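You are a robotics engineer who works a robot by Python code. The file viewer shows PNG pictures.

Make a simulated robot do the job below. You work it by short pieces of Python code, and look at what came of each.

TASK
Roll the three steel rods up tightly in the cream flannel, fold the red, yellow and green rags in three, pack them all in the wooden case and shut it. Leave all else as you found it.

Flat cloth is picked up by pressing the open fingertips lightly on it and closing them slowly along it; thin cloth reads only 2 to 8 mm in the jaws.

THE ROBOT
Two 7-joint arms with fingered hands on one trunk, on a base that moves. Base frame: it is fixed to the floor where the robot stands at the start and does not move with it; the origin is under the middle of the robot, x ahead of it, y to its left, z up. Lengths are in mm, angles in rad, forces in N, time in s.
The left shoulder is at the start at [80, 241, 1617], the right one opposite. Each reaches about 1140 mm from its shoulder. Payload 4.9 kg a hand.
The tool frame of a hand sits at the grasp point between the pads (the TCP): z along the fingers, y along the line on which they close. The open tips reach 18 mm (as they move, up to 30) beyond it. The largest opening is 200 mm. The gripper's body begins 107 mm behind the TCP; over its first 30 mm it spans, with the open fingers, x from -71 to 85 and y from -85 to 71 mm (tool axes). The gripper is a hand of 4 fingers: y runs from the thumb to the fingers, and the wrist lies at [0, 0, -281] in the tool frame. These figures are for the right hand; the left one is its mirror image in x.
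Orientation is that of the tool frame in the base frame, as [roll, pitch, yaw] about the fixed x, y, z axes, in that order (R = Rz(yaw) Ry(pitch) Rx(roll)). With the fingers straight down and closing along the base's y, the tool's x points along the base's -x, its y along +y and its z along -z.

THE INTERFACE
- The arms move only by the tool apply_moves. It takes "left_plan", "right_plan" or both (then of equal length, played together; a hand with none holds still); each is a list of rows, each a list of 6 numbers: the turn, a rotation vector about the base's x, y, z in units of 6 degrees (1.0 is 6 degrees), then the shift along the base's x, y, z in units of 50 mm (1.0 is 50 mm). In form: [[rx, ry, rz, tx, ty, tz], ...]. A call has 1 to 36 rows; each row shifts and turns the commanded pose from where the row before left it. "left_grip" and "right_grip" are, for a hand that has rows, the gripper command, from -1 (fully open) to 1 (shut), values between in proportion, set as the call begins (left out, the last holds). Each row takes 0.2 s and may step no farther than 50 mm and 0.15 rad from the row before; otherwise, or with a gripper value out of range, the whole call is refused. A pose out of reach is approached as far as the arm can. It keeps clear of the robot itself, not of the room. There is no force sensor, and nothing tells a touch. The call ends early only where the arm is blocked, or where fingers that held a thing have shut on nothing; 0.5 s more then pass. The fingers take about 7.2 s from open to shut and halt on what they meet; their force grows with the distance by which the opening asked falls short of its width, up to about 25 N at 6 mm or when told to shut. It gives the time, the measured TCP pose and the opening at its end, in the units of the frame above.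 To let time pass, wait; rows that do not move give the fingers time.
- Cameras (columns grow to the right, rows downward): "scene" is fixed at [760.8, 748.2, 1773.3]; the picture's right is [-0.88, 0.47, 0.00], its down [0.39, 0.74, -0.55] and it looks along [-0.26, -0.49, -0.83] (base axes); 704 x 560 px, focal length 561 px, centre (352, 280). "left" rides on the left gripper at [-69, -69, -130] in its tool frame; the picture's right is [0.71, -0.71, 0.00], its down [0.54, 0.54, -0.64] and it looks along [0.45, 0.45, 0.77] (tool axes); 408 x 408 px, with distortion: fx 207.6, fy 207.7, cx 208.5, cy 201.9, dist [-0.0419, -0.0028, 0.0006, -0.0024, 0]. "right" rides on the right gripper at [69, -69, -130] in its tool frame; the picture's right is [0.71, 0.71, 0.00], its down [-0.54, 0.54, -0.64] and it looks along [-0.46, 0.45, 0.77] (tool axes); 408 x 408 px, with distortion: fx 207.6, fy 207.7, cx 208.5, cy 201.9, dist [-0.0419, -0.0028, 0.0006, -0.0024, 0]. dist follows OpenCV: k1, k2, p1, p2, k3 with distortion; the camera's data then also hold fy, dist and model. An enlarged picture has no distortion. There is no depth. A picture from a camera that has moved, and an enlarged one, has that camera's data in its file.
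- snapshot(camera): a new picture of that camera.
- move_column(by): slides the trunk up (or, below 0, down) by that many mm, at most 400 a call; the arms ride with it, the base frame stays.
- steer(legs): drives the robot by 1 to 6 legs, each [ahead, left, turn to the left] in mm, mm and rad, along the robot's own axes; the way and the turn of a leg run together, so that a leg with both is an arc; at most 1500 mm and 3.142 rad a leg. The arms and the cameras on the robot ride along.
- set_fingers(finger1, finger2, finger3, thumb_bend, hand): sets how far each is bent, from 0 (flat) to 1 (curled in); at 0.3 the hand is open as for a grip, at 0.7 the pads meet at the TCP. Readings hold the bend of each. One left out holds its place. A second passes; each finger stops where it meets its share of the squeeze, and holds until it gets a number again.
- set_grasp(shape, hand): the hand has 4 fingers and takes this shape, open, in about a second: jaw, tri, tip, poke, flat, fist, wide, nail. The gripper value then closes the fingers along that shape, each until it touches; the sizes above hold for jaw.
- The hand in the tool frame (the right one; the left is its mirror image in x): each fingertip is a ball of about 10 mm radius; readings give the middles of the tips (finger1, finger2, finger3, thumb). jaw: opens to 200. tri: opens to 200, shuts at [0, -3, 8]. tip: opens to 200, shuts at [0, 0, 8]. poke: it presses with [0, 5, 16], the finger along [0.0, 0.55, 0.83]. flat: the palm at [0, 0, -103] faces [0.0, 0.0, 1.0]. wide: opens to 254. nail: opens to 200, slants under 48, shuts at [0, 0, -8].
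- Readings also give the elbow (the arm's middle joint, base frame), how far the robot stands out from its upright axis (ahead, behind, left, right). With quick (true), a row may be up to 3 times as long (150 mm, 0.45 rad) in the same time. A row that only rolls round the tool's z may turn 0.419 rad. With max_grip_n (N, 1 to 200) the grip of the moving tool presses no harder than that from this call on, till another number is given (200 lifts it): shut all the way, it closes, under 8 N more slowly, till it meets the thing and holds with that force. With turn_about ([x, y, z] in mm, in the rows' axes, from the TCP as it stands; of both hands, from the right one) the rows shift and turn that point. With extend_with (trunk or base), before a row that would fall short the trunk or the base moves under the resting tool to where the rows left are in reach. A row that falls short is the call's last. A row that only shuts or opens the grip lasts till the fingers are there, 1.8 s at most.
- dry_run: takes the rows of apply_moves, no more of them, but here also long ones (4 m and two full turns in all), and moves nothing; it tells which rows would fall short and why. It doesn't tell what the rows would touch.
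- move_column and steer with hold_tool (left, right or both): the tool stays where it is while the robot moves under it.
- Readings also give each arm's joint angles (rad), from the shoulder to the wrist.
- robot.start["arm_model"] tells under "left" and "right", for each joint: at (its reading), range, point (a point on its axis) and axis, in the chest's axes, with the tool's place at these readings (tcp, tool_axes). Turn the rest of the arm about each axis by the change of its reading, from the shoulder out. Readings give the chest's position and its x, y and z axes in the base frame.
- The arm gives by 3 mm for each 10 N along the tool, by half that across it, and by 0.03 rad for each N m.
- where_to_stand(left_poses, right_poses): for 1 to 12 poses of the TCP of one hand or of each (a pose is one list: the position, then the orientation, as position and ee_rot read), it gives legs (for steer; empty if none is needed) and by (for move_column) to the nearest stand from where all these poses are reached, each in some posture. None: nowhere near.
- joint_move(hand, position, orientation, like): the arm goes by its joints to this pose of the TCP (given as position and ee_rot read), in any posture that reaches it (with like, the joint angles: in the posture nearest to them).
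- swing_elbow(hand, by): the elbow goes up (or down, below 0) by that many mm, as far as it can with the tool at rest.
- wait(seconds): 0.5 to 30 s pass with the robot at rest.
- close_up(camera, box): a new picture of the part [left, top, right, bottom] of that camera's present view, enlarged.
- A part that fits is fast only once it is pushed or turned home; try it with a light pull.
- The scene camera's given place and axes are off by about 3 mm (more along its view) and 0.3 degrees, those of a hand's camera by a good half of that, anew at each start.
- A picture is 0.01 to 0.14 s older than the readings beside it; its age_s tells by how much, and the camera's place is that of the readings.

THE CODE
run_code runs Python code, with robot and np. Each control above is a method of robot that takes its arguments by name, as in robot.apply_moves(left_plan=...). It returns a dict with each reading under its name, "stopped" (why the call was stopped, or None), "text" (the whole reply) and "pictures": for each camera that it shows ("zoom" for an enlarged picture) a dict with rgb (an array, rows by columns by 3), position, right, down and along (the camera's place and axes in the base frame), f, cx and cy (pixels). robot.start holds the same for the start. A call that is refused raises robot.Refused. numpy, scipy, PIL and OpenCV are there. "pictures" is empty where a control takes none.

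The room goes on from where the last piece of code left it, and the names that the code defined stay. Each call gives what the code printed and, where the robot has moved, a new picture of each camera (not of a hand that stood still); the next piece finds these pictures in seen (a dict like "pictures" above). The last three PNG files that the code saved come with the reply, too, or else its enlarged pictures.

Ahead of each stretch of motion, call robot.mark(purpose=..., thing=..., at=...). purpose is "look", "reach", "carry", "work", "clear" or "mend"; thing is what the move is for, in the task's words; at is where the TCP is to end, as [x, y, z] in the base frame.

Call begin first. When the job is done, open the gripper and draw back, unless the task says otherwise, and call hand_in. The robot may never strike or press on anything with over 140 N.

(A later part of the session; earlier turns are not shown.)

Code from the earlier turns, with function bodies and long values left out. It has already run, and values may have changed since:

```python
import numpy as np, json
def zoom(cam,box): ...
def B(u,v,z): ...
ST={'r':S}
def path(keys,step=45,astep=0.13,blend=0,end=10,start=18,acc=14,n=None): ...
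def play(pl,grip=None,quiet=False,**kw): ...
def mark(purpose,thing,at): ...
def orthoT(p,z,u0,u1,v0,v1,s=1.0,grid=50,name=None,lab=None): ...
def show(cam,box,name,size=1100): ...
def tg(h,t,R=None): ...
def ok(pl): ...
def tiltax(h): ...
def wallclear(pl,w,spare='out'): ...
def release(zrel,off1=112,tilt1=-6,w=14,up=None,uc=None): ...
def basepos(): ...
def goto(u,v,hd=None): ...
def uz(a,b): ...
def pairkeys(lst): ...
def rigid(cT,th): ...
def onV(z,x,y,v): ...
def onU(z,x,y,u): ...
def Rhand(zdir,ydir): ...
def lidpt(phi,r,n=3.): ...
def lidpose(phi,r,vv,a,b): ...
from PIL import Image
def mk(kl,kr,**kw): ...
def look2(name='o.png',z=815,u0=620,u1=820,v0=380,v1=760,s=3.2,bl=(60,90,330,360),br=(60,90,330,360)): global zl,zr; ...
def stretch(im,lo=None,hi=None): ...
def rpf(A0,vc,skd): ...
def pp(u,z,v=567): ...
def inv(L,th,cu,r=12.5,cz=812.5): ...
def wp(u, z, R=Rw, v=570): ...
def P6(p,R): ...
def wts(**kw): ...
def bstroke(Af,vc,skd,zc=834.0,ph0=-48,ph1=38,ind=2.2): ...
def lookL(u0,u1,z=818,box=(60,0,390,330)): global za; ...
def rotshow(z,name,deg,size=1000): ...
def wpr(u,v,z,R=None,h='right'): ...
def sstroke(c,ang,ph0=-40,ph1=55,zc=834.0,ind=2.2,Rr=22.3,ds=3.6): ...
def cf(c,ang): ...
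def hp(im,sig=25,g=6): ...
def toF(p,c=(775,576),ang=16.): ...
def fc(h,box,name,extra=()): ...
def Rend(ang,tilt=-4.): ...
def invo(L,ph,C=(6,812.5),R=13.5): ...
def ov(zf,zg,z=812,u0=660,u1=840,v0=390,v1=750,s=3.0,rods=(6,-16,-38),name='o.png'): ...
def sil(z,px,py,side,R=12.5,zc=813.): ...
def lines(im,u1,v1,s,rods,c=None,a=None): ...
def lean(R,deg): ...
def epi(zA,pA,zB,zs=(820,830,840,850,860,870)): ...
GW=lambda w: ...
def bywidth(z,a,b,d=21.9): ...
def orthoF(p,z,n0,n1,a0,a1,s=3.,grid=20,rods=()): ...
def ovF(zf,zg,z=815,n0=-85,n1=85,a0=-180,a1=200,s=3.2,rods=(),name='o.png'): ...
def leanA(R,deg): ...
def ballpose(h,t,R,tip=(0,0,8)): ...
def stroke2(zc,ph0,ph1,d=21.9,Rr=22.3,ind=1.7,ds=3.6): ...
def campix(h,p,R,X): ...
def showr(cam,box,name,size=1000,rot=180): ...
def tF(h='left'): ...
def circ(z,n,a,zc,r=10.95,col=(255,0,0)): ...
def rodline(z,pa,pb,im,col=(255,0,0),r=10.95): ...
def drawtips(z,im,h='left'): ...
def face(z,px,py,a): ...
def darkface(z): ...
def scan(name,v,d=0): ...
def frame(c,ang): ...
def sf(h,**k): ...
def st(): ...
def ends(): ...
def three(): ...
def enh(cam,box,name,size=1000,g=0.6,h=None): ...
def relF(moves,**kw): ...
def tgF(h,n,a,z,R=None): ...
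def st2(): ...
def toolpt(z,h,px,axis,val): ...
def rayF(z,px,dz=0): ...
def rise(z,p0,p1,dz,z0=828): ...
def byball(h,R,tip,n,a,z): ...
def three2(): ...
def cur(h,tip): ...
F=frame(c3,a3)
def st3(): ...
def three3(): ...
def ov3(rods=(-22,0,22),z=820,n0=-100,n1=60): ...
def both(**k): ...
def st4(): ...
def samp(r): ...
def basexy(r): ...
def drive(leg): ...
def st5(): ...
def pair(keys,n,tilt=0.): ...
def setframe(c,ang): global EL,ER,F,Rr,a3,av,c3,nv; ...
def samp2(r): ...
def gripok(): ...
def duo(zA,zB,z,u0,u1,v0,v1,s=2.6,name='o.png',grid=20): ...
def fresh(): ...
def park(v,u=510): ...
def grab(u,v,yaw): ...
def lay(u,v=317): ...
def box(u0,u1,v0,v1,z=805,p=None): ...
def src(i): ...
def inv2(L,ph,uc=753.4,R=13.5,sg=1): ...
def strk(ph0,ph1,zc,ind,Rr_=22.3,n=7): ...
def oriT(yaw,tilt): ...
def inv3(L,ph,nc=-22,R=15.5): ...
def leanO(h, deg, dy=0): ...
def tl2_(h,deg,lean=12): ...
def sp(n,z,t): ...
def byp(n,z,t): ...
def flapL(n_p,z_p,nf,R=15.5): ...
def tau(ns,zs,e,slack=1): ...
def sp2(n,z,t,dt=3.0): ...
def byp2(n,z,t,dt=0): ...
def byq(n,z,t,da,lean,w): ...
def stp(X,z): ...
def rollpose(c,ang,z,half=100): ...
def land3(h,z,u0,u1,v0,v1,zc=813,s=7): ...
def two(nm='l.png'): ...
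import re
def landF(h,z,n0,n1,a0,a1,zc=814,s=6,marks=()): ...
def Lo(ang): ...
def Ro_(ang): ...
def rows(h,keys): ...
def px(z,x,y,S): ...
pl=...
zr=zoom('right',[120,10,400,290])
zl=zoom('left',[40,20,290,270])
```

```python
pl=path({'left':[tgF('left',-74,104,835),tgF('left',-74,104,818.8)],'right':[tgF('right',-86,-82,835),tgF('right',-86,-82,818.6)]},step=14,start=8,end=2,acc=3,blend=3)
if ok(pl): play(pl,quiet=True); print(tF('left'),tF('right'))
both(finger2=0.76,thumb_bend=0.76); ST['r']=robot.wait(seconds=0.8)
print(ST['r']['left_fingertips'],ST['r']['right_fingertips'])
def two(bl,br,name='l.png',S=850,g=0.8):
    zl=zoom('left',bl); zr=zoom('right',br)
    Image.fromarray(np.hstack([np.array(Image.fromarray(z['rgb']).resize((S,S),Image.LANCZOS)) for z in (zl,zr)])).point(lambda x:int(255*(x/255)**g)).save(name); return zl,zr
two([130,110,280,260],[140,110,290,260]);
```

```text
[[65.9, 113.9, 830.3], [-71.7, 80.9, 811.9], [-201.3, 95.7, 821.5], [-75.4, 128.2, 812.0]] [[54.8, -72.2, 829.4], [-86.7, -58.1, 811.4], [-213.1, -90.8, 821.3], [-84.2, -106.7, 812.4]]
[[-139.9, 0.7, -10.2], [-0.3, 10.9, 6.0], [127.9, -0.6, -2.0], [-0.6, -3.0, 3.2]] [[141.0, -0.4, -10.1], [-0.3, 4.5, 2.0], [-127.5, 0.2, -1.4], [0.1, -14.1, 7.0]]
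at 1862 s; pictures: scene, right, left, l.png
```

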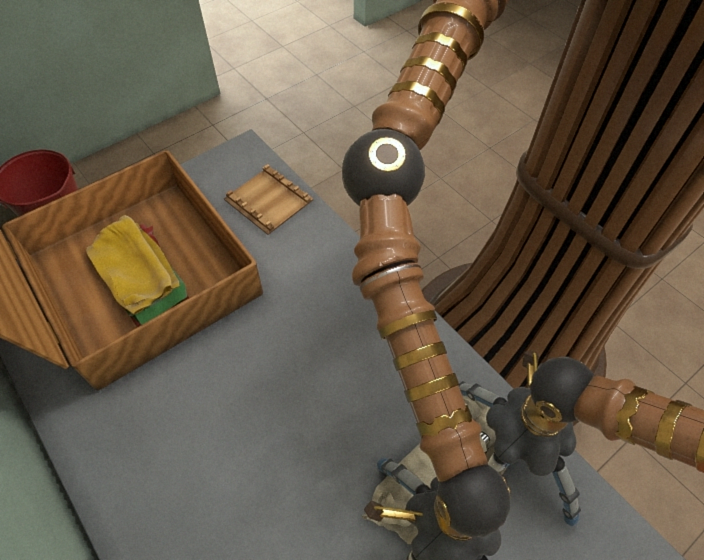

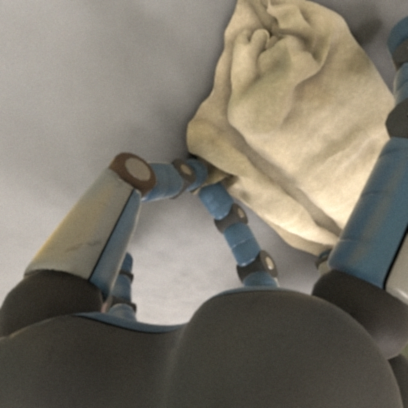

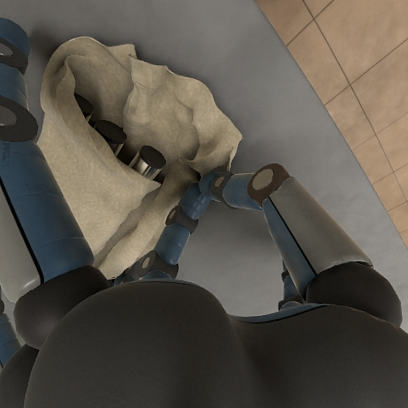

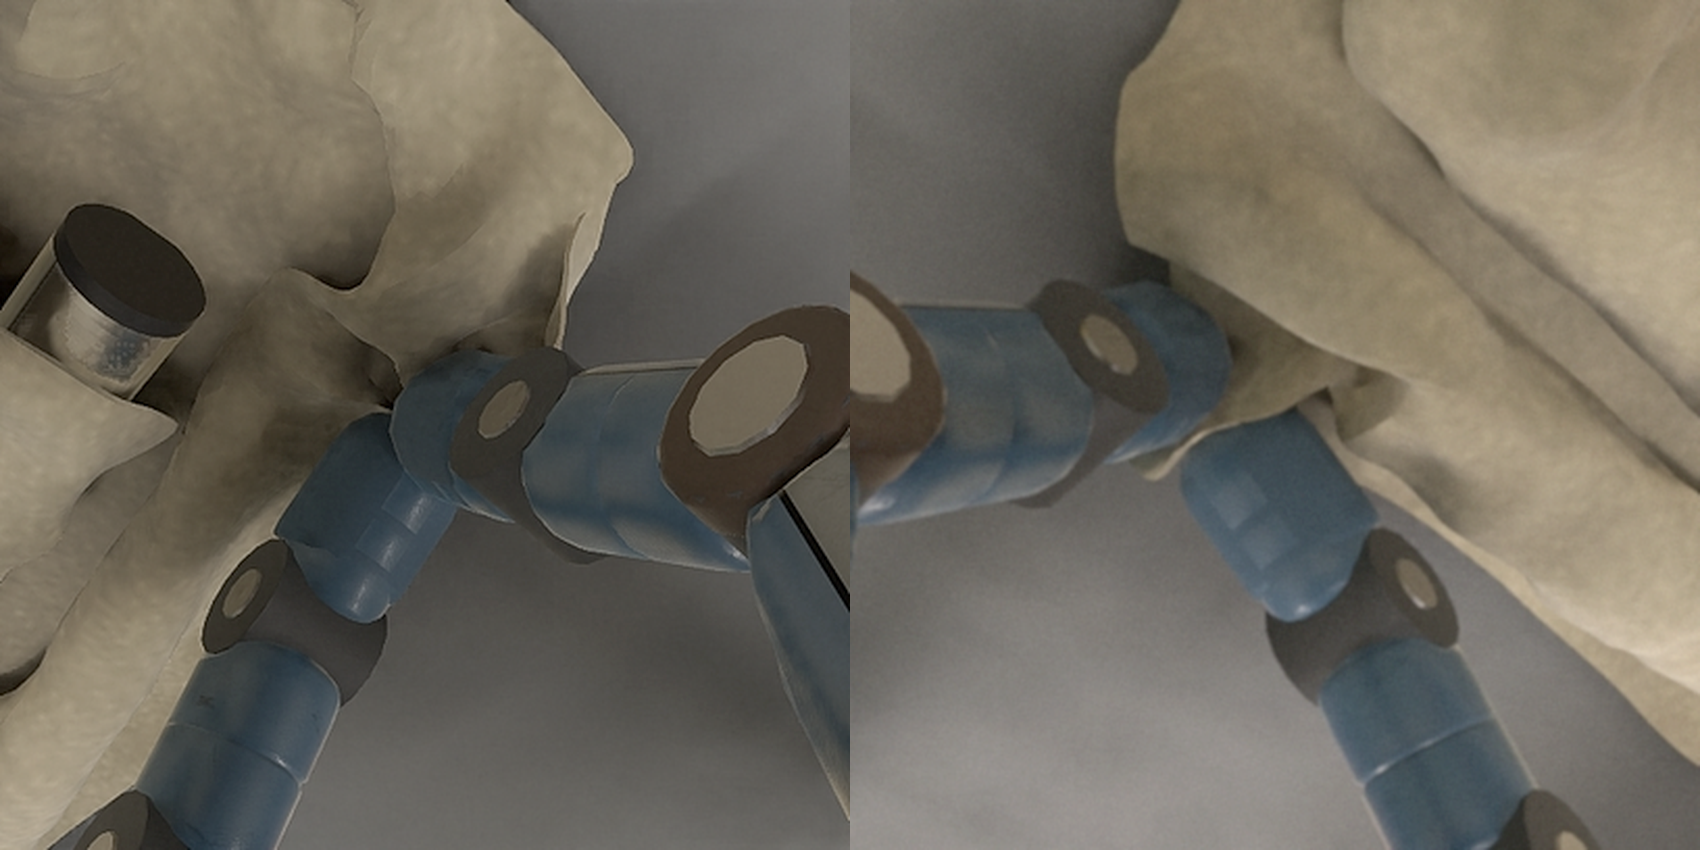

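```python
mark('work','cream flannel',F(-85,100,862))
pl=path({'left':[tgF('left',-77,104,835),tgF('left',-82,102,862)],'right':[tgF('right',-88,-84,835),tgF('right',-90,-90,862)]},step=12,start=5,end=4,acc=3,blend=3)
if ok(pl): play(pl,quiet=True); print(ST['r']['left_fingertips'],ST['r']['right_fingertips'])
two([60,60,290,290],[130,50,370,290]);
```

```text
[[-139.9, 0.7, -10.2], [-0.3, 10.9, 6.0], [127.9, -0.6, -2.0], [-0.2, -3.5, 4.3]] [[141.0, -0.4, -10.1], [-0.7, 2.9, 1.7], [-127.5, 0.2, -1.4], [0.8, -14.9, 8.0]]
at 1864 s; pictures: scene, right, left, l.png
```

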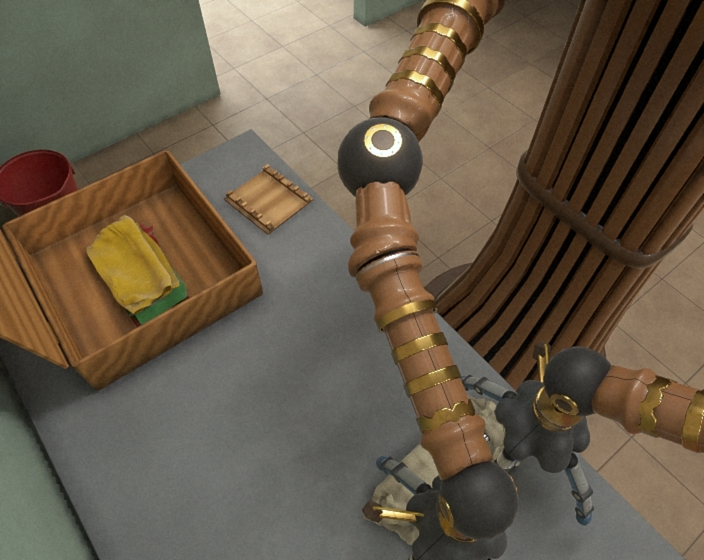

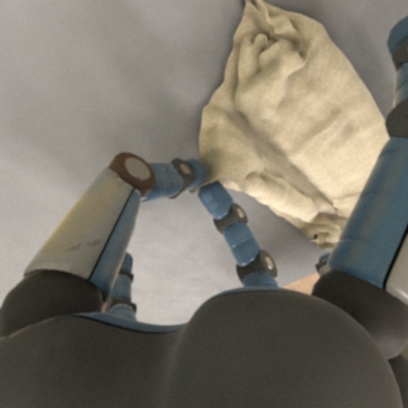

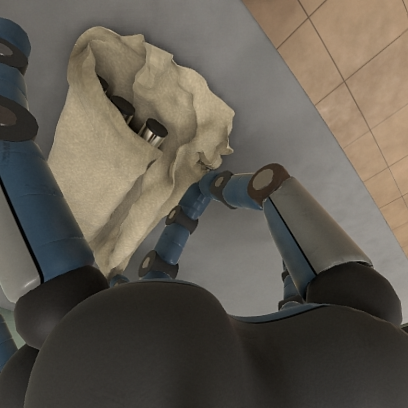

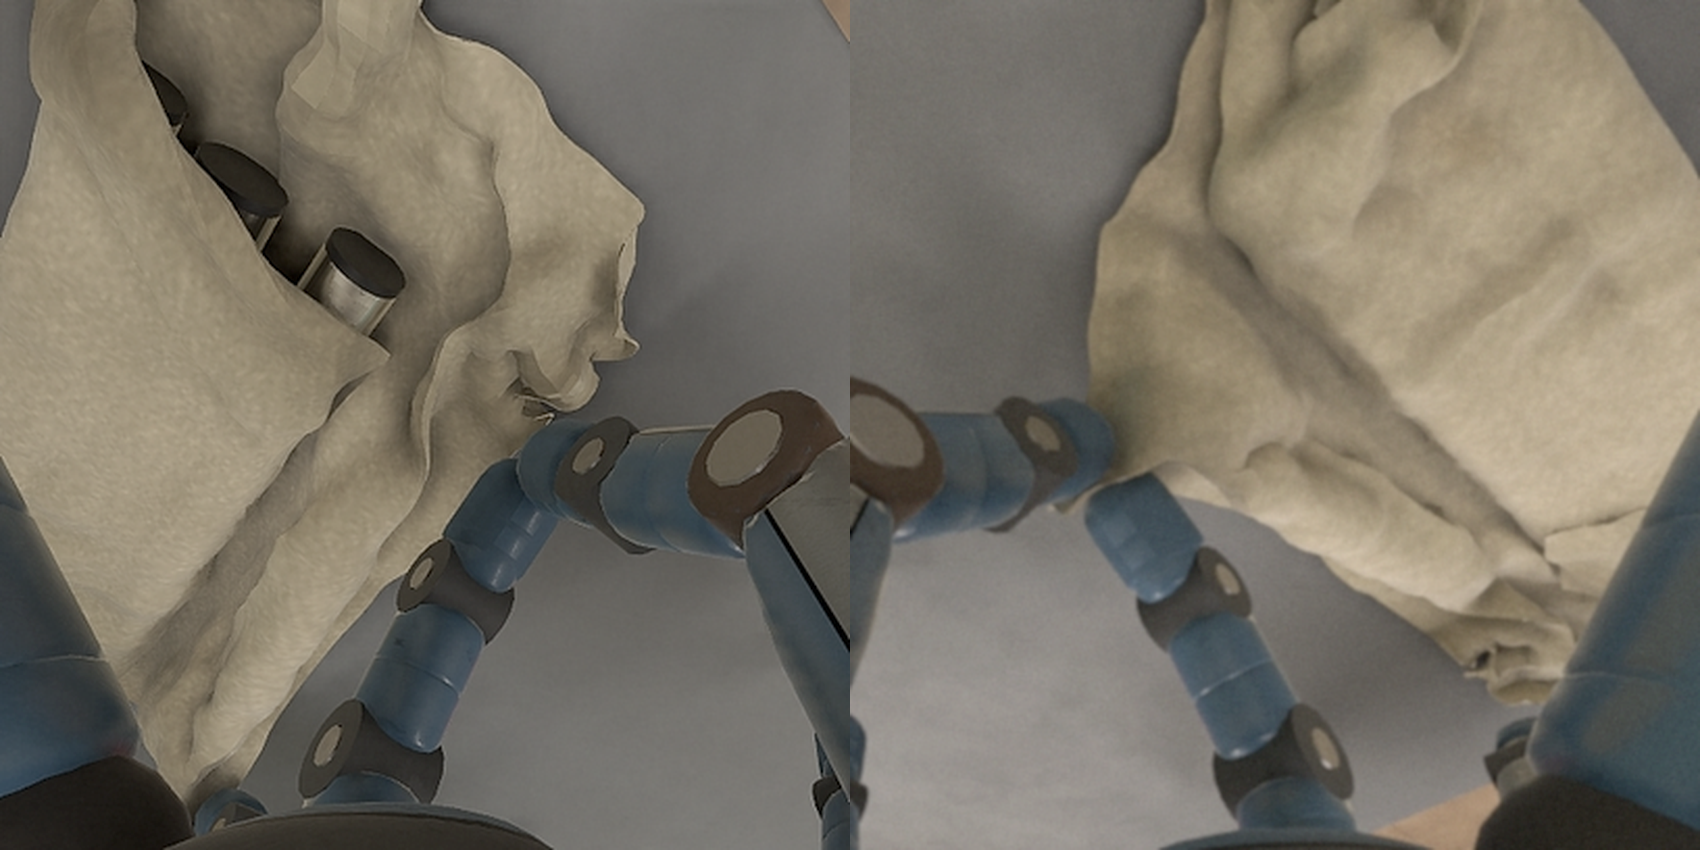

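```python
ST['r']=robot.set_fingers(hand='left',finger2=0.63,thumb_bend=0.63); ST['r']=robot.wait(seconds=0.6)
zl=zoom('left',[90,50,270,230]); ZL1=zl
Image.fromarray(landF('left',zl,-115,10,30,185,zc=806,s=8)).save('l.png')
Image.fromarray(np.array(Image.fromarray(zoom('left',[160,80,260,190])['rgb']).resize((1100,1100),Image.LANCZOS))).point(lambda x:int(255*(x/255)**0.7)).save('o.png')
```

```text
cam n,a,z [-19. 176.] 992
at 1866 s; pictures: scene, left, l.png, o.png
```

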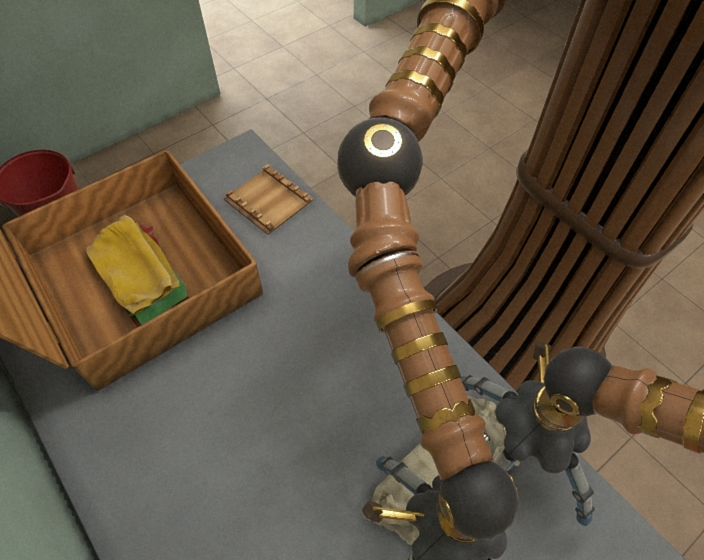

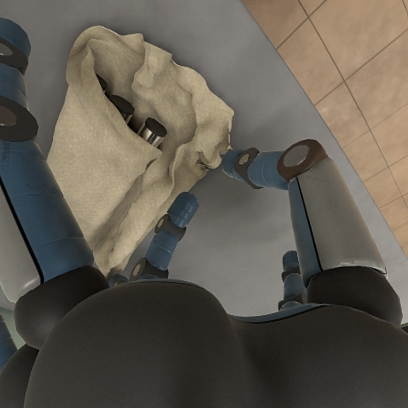

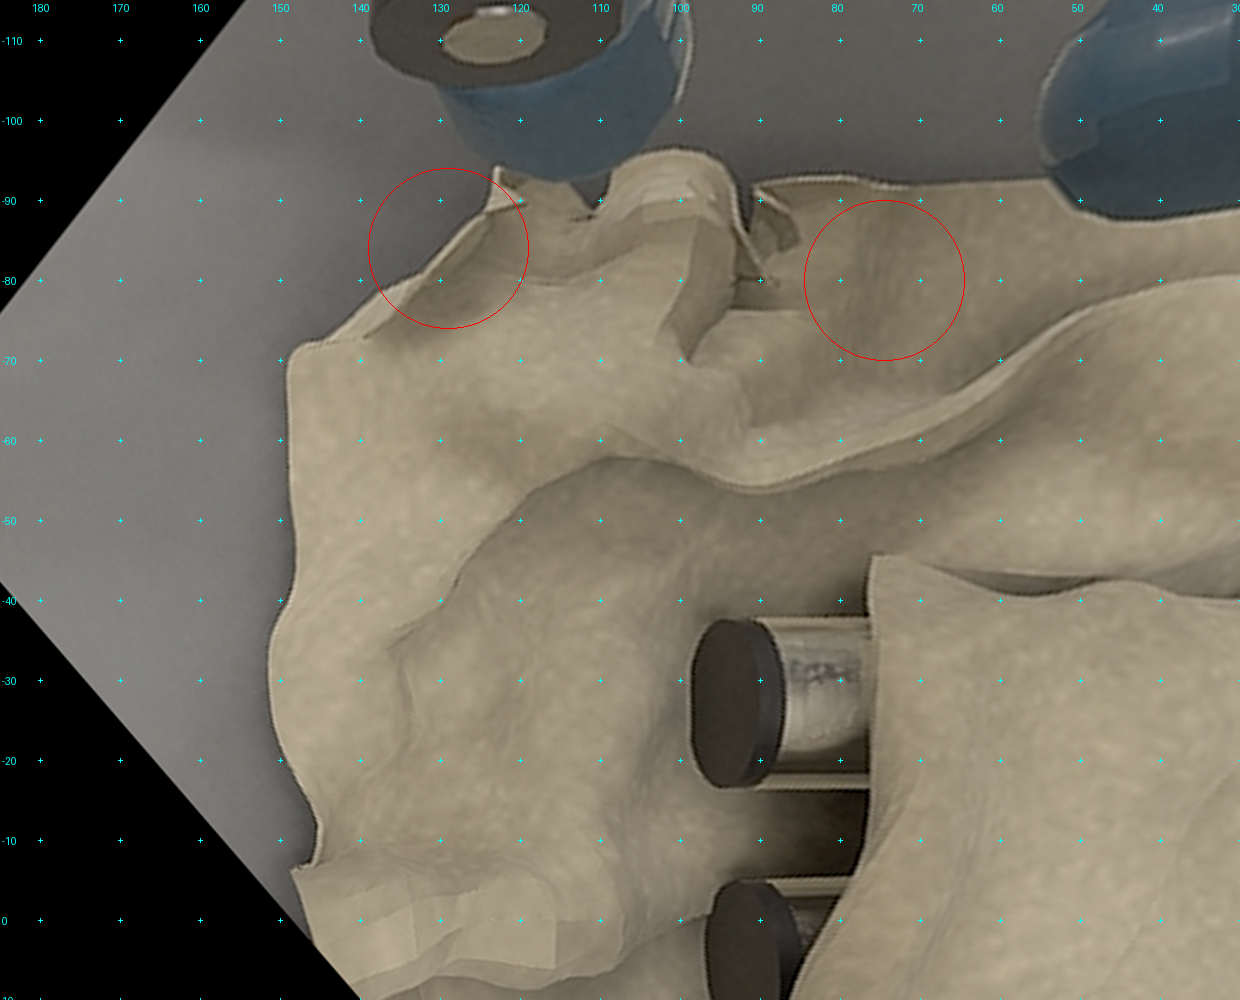

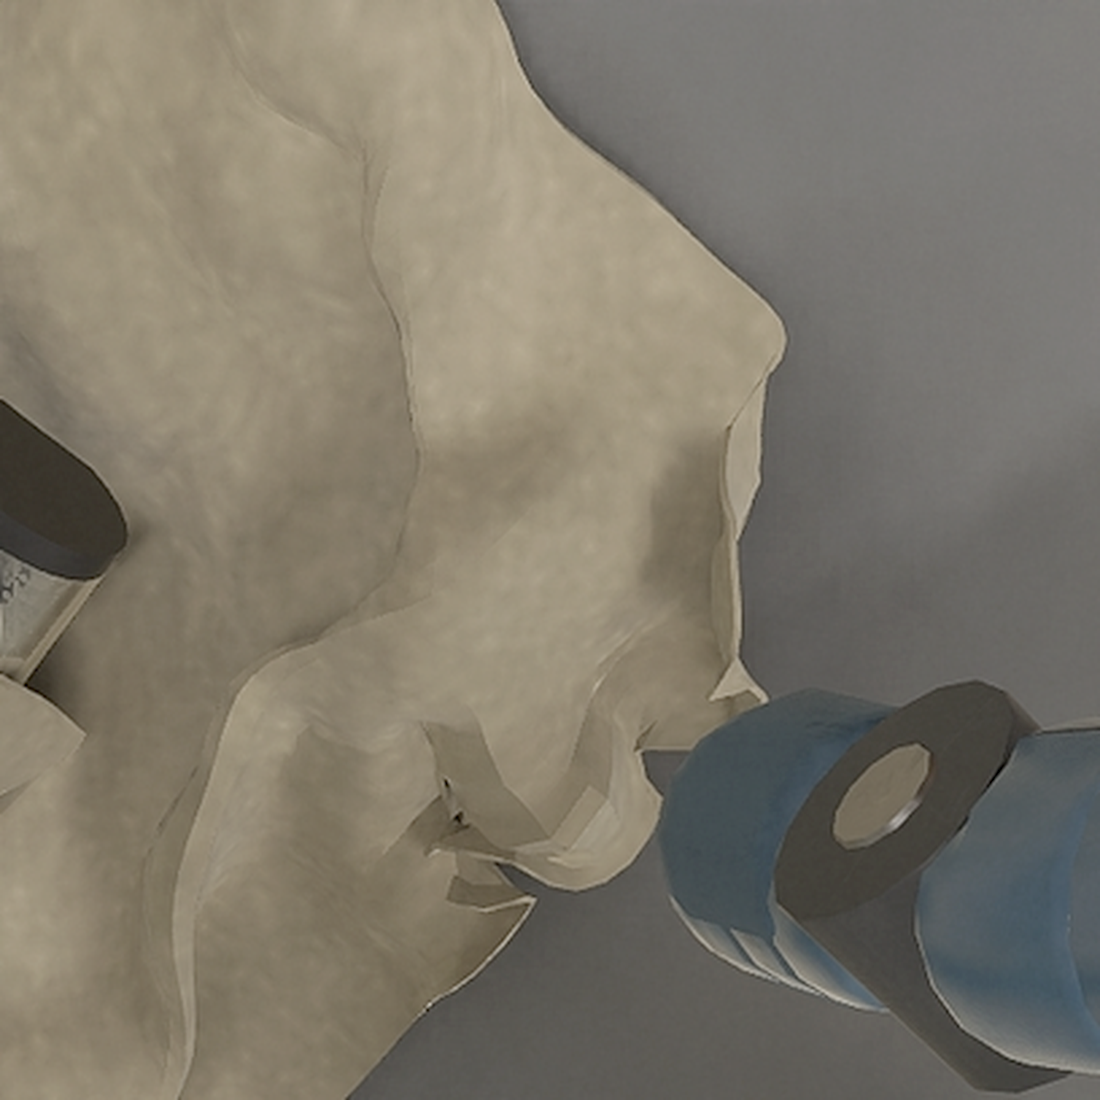

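```python
mark('reach','cream flannel: hem of its outer flap',F(-84,108,818))
ST['r']=robot.set_fingers(hand='left',finger2=0.61,thumb_bend=0.61)
pl=path({'left':[tgF('left',-83,107,835),tgF('left',-83,107,818.0)]},step=14,start=8,end=2,acc=3,blend=3)
if ok(pl): play(pl,quiet=True); print(tF('left'))
ST['r']=robot.set_fingers(hand='left',finger2=0.76,thumb_bend=0.76); print(ST['r']['left_fingertips'])
play({'left':[tgF('left',-83,107,817.3),tgF('left',-83,107,816.6)]},quiet=True)
print(ST['r']['left_fingertips'],tF('left'))
Image.fromarray(np.array(Image.fromarray(zoom('left',[150,110,280,240])['rgb']).resize((1000,1000),Image.LANCZOS))).point(lambda x:int(255*(x/255)**0.7)).save('o.png')
```

```text
[[57.1, 116.2, 829.8], [-80.6, 74.8, 811.1], [-210.1, 97.9, 821.0], [-85.2, 138.2, 811.7]]
[[-139.9, 0.7, -10.2], [0.3, 10.7, 3.8], [127.9, -0.6, -2.0], [-0.8, -17.8, 8.0]]
[[-139.9, 0.7, -10.2], [0.2, 0.1, 0.0], [127.9, -0.6, -2.0], [0.0, -17.6, 7.5]] [[57.0, 117.3, 829.5], [-82.8, 107.7, 819.0], [-210.2, 99.1, 820.7], [-83.9, 125.5, 811.6]]
at 1870 s; pictures: scene, left, o.png
```

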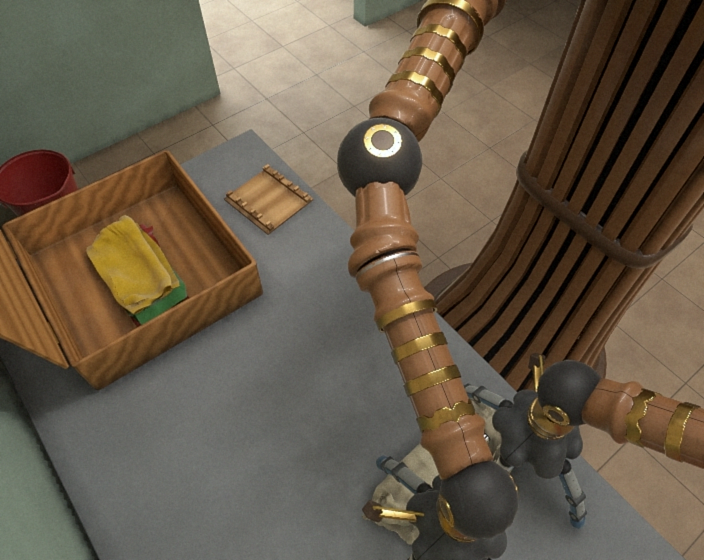

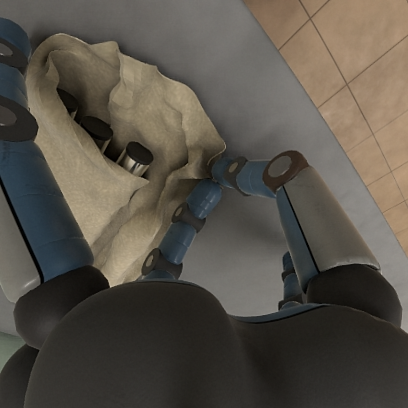

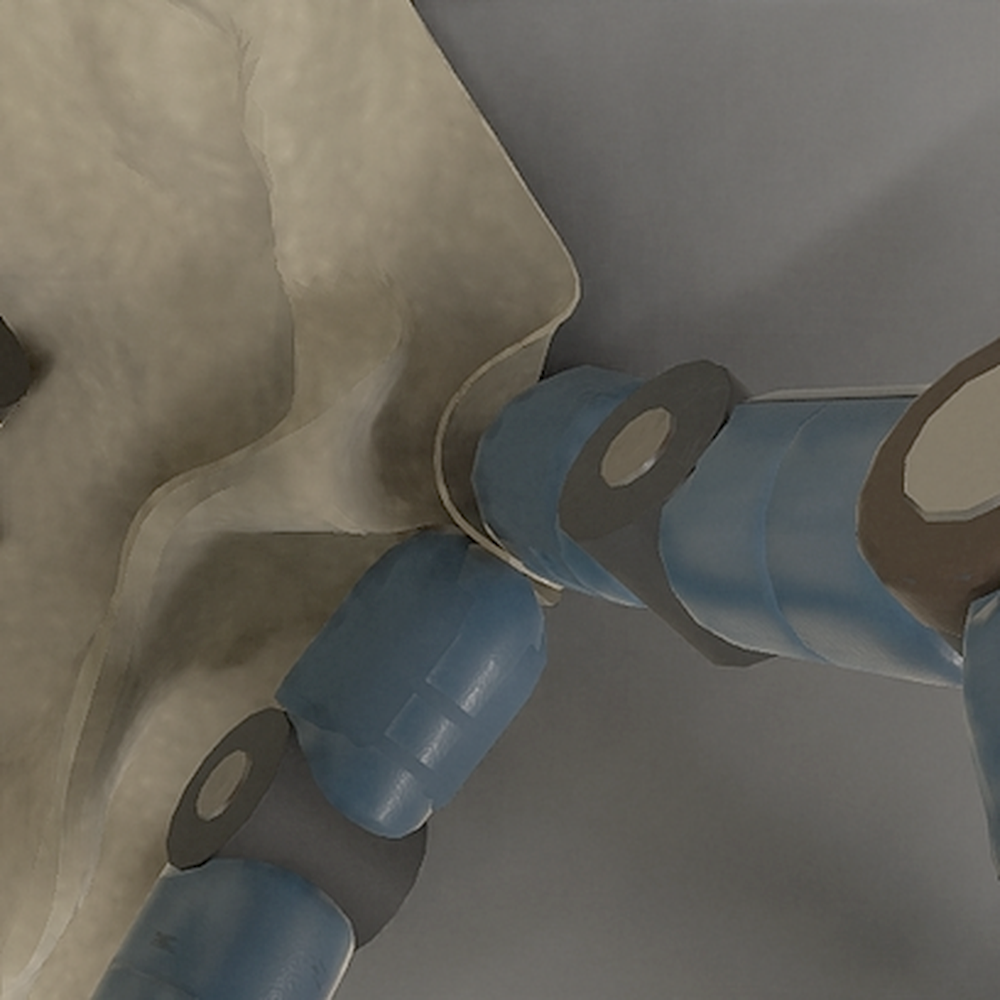

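```python
ST['r']=robot.set_fingers(hand='left',finger2=0.80,thumb_bend=0.76); print(ST['r']['left_fingertips'])
mark('work','cream flannel',F(-85,100,872))
pl=path({'left':[tgF('left',-84,107,835),tgF('left',-82,104,874)],'right':[tgF('right',-90,-92,866),tgF('right',-86,-96,878)]},step=12,start=4,end=4,acc=3,blend=3)
if ok(pl): play(pl,quiet=True); print(ST['r']['left_fingertips'],ST['r']['right_fingertips'])
two([60,60,290,290],[130,50,370,290]);
```

```text
[[-139.9, 0.7, -10.2], [-0.6, 2.0, -0.1], [127.9, -0.6, -2.0], [0.3, -13.7, 8.7]]
[[-139.9, 0.7, -10.2], [-0.6, 2.0, -0.1], [127.9, -0.6, -2.0], [0.7, -12.9, 10.0]] [[141.0, -0.4, -10.1], [-0.7, 2.9, 1.7], [-127.5, 0.2, -1.4], [0.8, -14.9, 8.0]]
at 1874 s; pictures: scene, right, left, l.png
```

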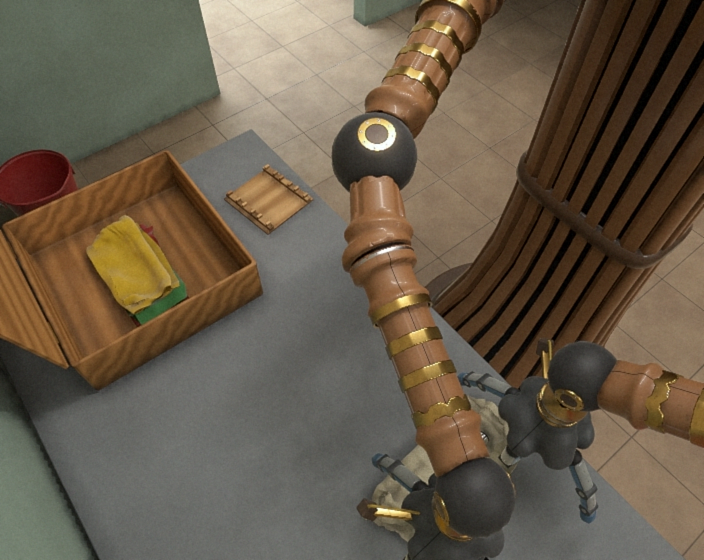

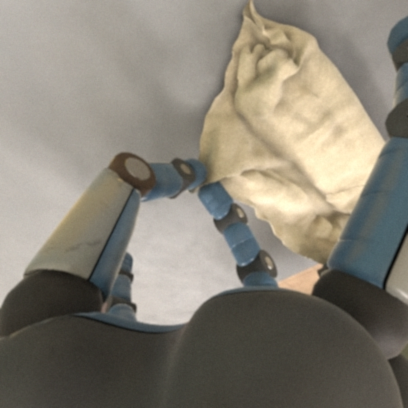

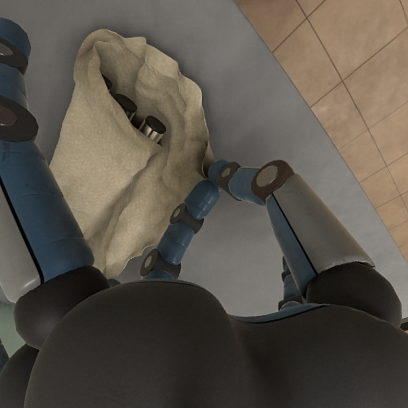

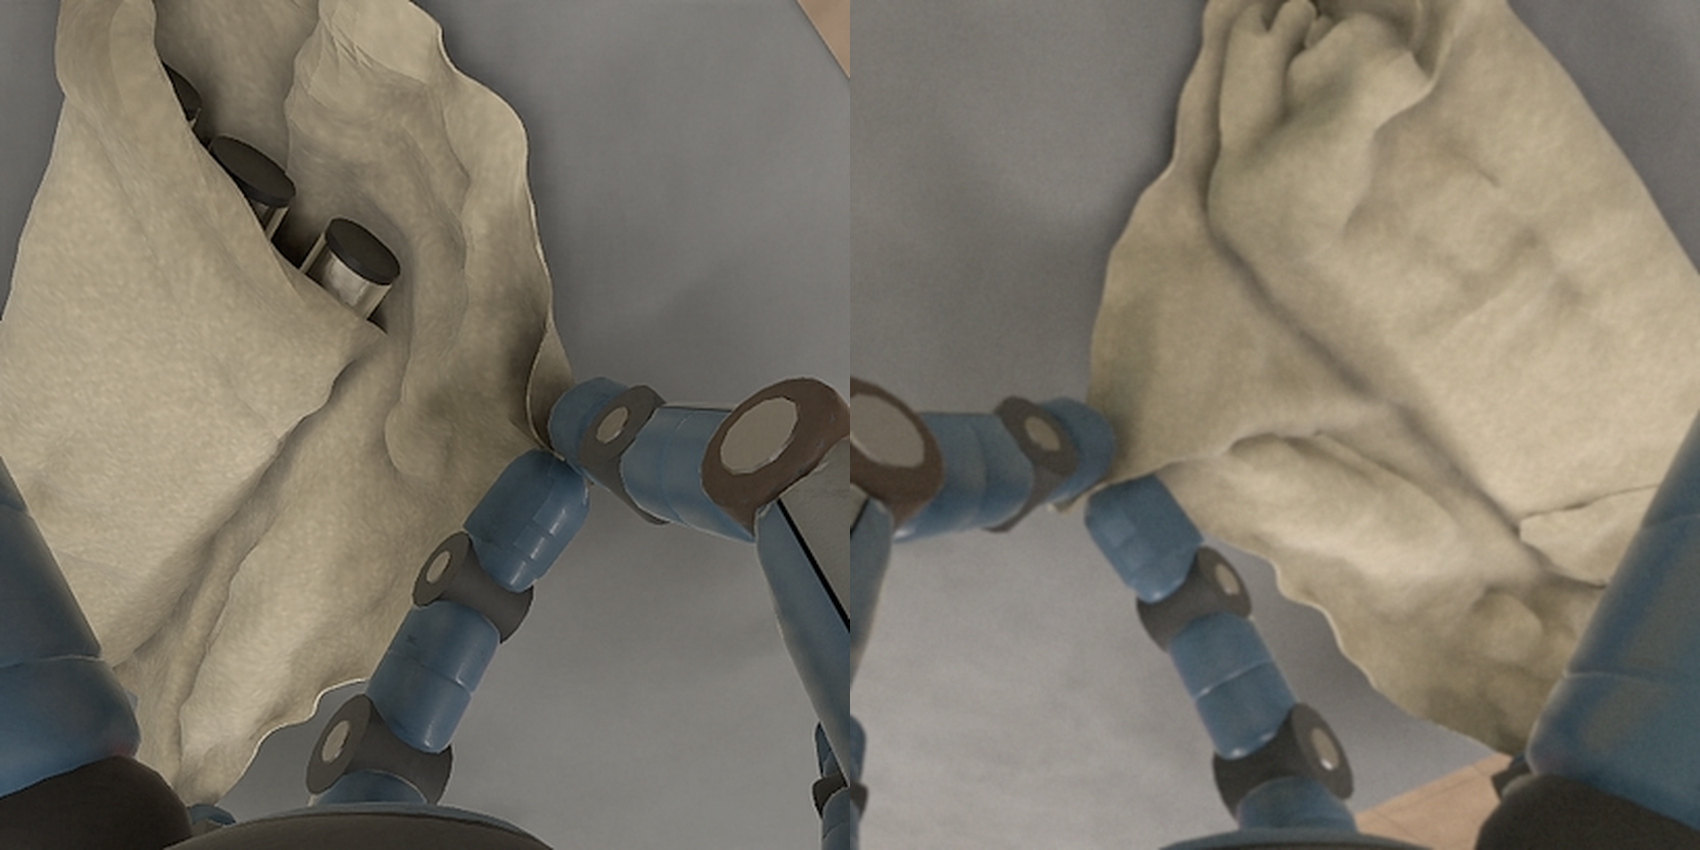

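```python
pl=path({'left':[tgF('left',-66,118,908)],'right':[tgF('right',-66,-112,908)]},step=10,start=4,end=4,acc=3)
if ok(pl): play(pl,quiet=True); print(ST['r']['left_fingertips'],ST['r']['right_fingertips'])
two([60,60,290,290],[130,50,370,290]);
show('scene',[340,380,560,560],'s.png',1100);
```

```text
[[-139.9, 0.7, -10.2], [0.3, 3.6, 0.9], [127.9, -0.6, -2.0], [0.7, -12.9, 10.0]] [[141.0, -0.4, -10.1], [0.2, 4.8, 3.1], [-127.5, 0.2, -1.4], [0.1, -14.7, 7.8]]
at 1876 s; pictures: scene, right, left, l.png, s.png
```

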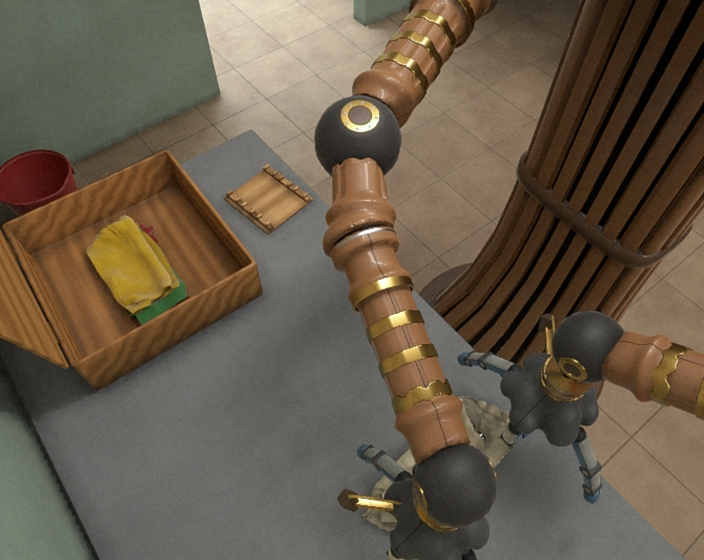

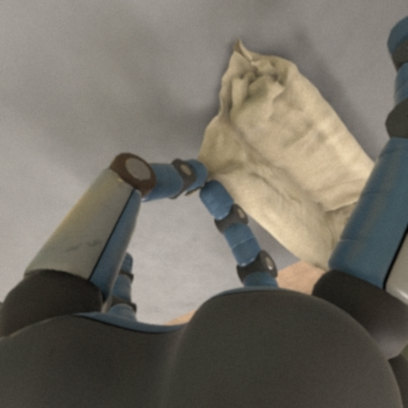

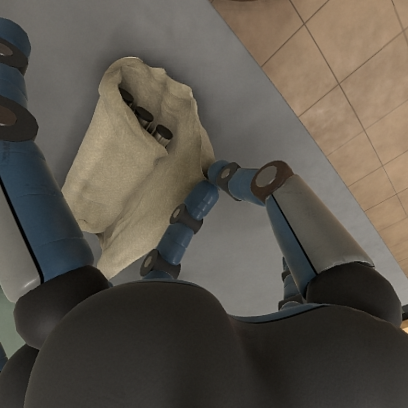

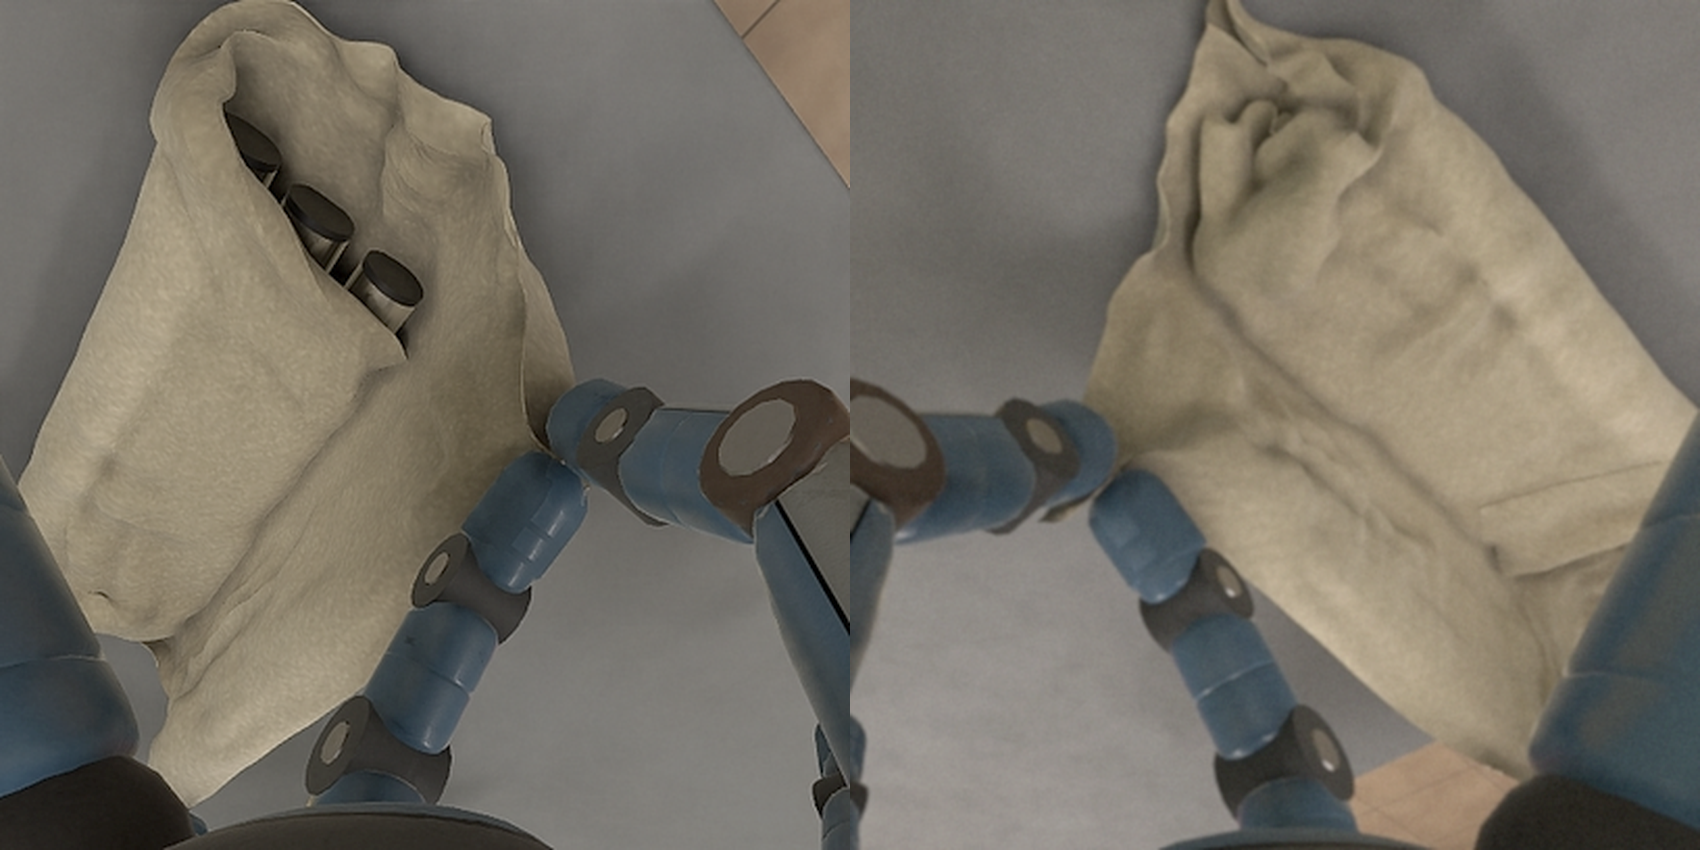

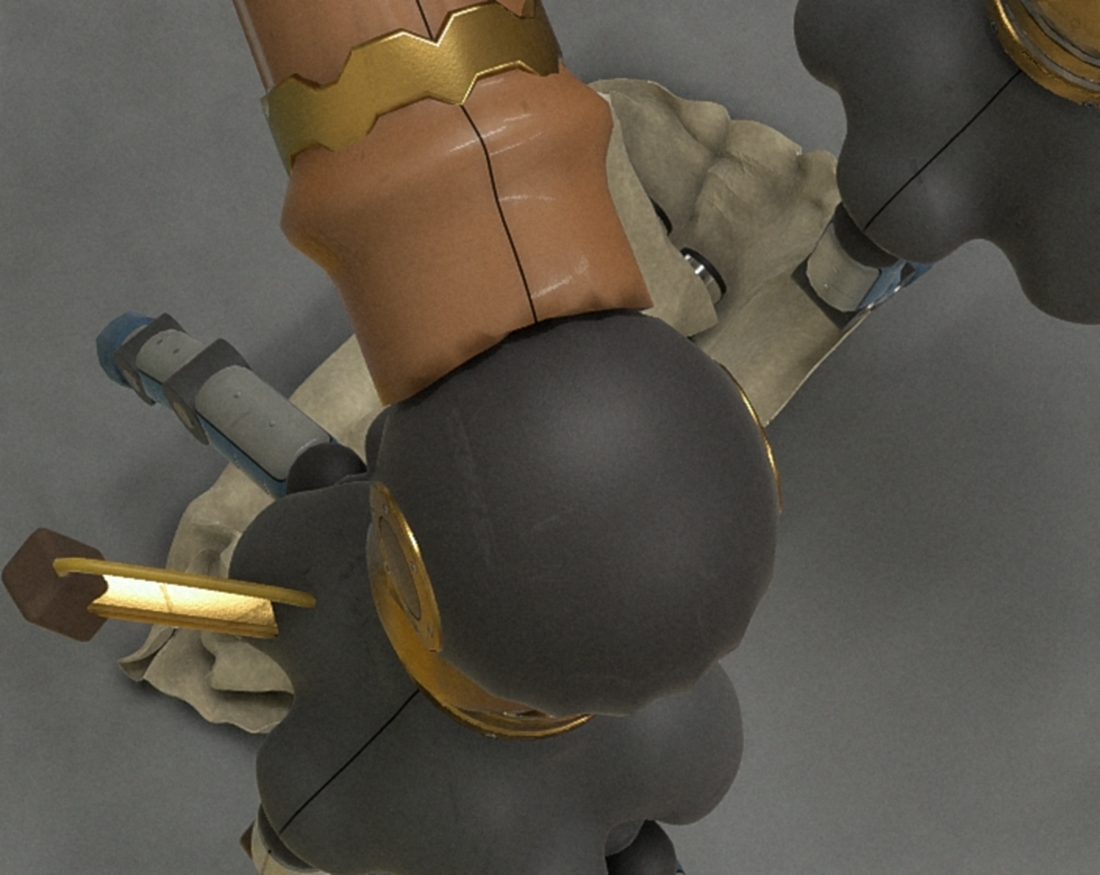

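```python
def fl(n,z,dn=0,aL=117,aR=-111): return tgF('left',n,aL,z+6,Lo(-92)),tgF('right',n+dn,aR,z+6,Ro_(-92))
K=[fl(-40,908),fl(-16,905),fl(7,897),fl(38,875),fl(56,856)]
mark('work','cream flannel with the three steel rods',F(56,117,862))
pl=path({'left':[k[0] for k in K],'right':[k[1] for k in K]},step=14,start=5,end=4,acc=3,blend=3)
if ok(pl): play(pl,quiet=True); print(ST['r']['left_fingertips'],ST['r']['right_fingertips'])
two([100,130,290,320],[130,130,320,320]);
zs=zoom('scene',[340,380,560,560]); orthoT(zs,815,420,780,380,580,s=3.5,grid=20).rotate(90,expand=True).save('o.png')
```

```text
[[-139.9, 0.7, -10.2], [0.3, 3.6, 0.9], [127.9, -0.6, -2.0], [0.7, -12.9, 10.0]] [[141.0, -0.4, -10.1], [0.2, 4.8, 3.1], [-127.5, 0.2, -1.4], [0.1, -14.7, 7.8]]
at 1879 s; pictures: scene, right, left, l.png, o.png
```

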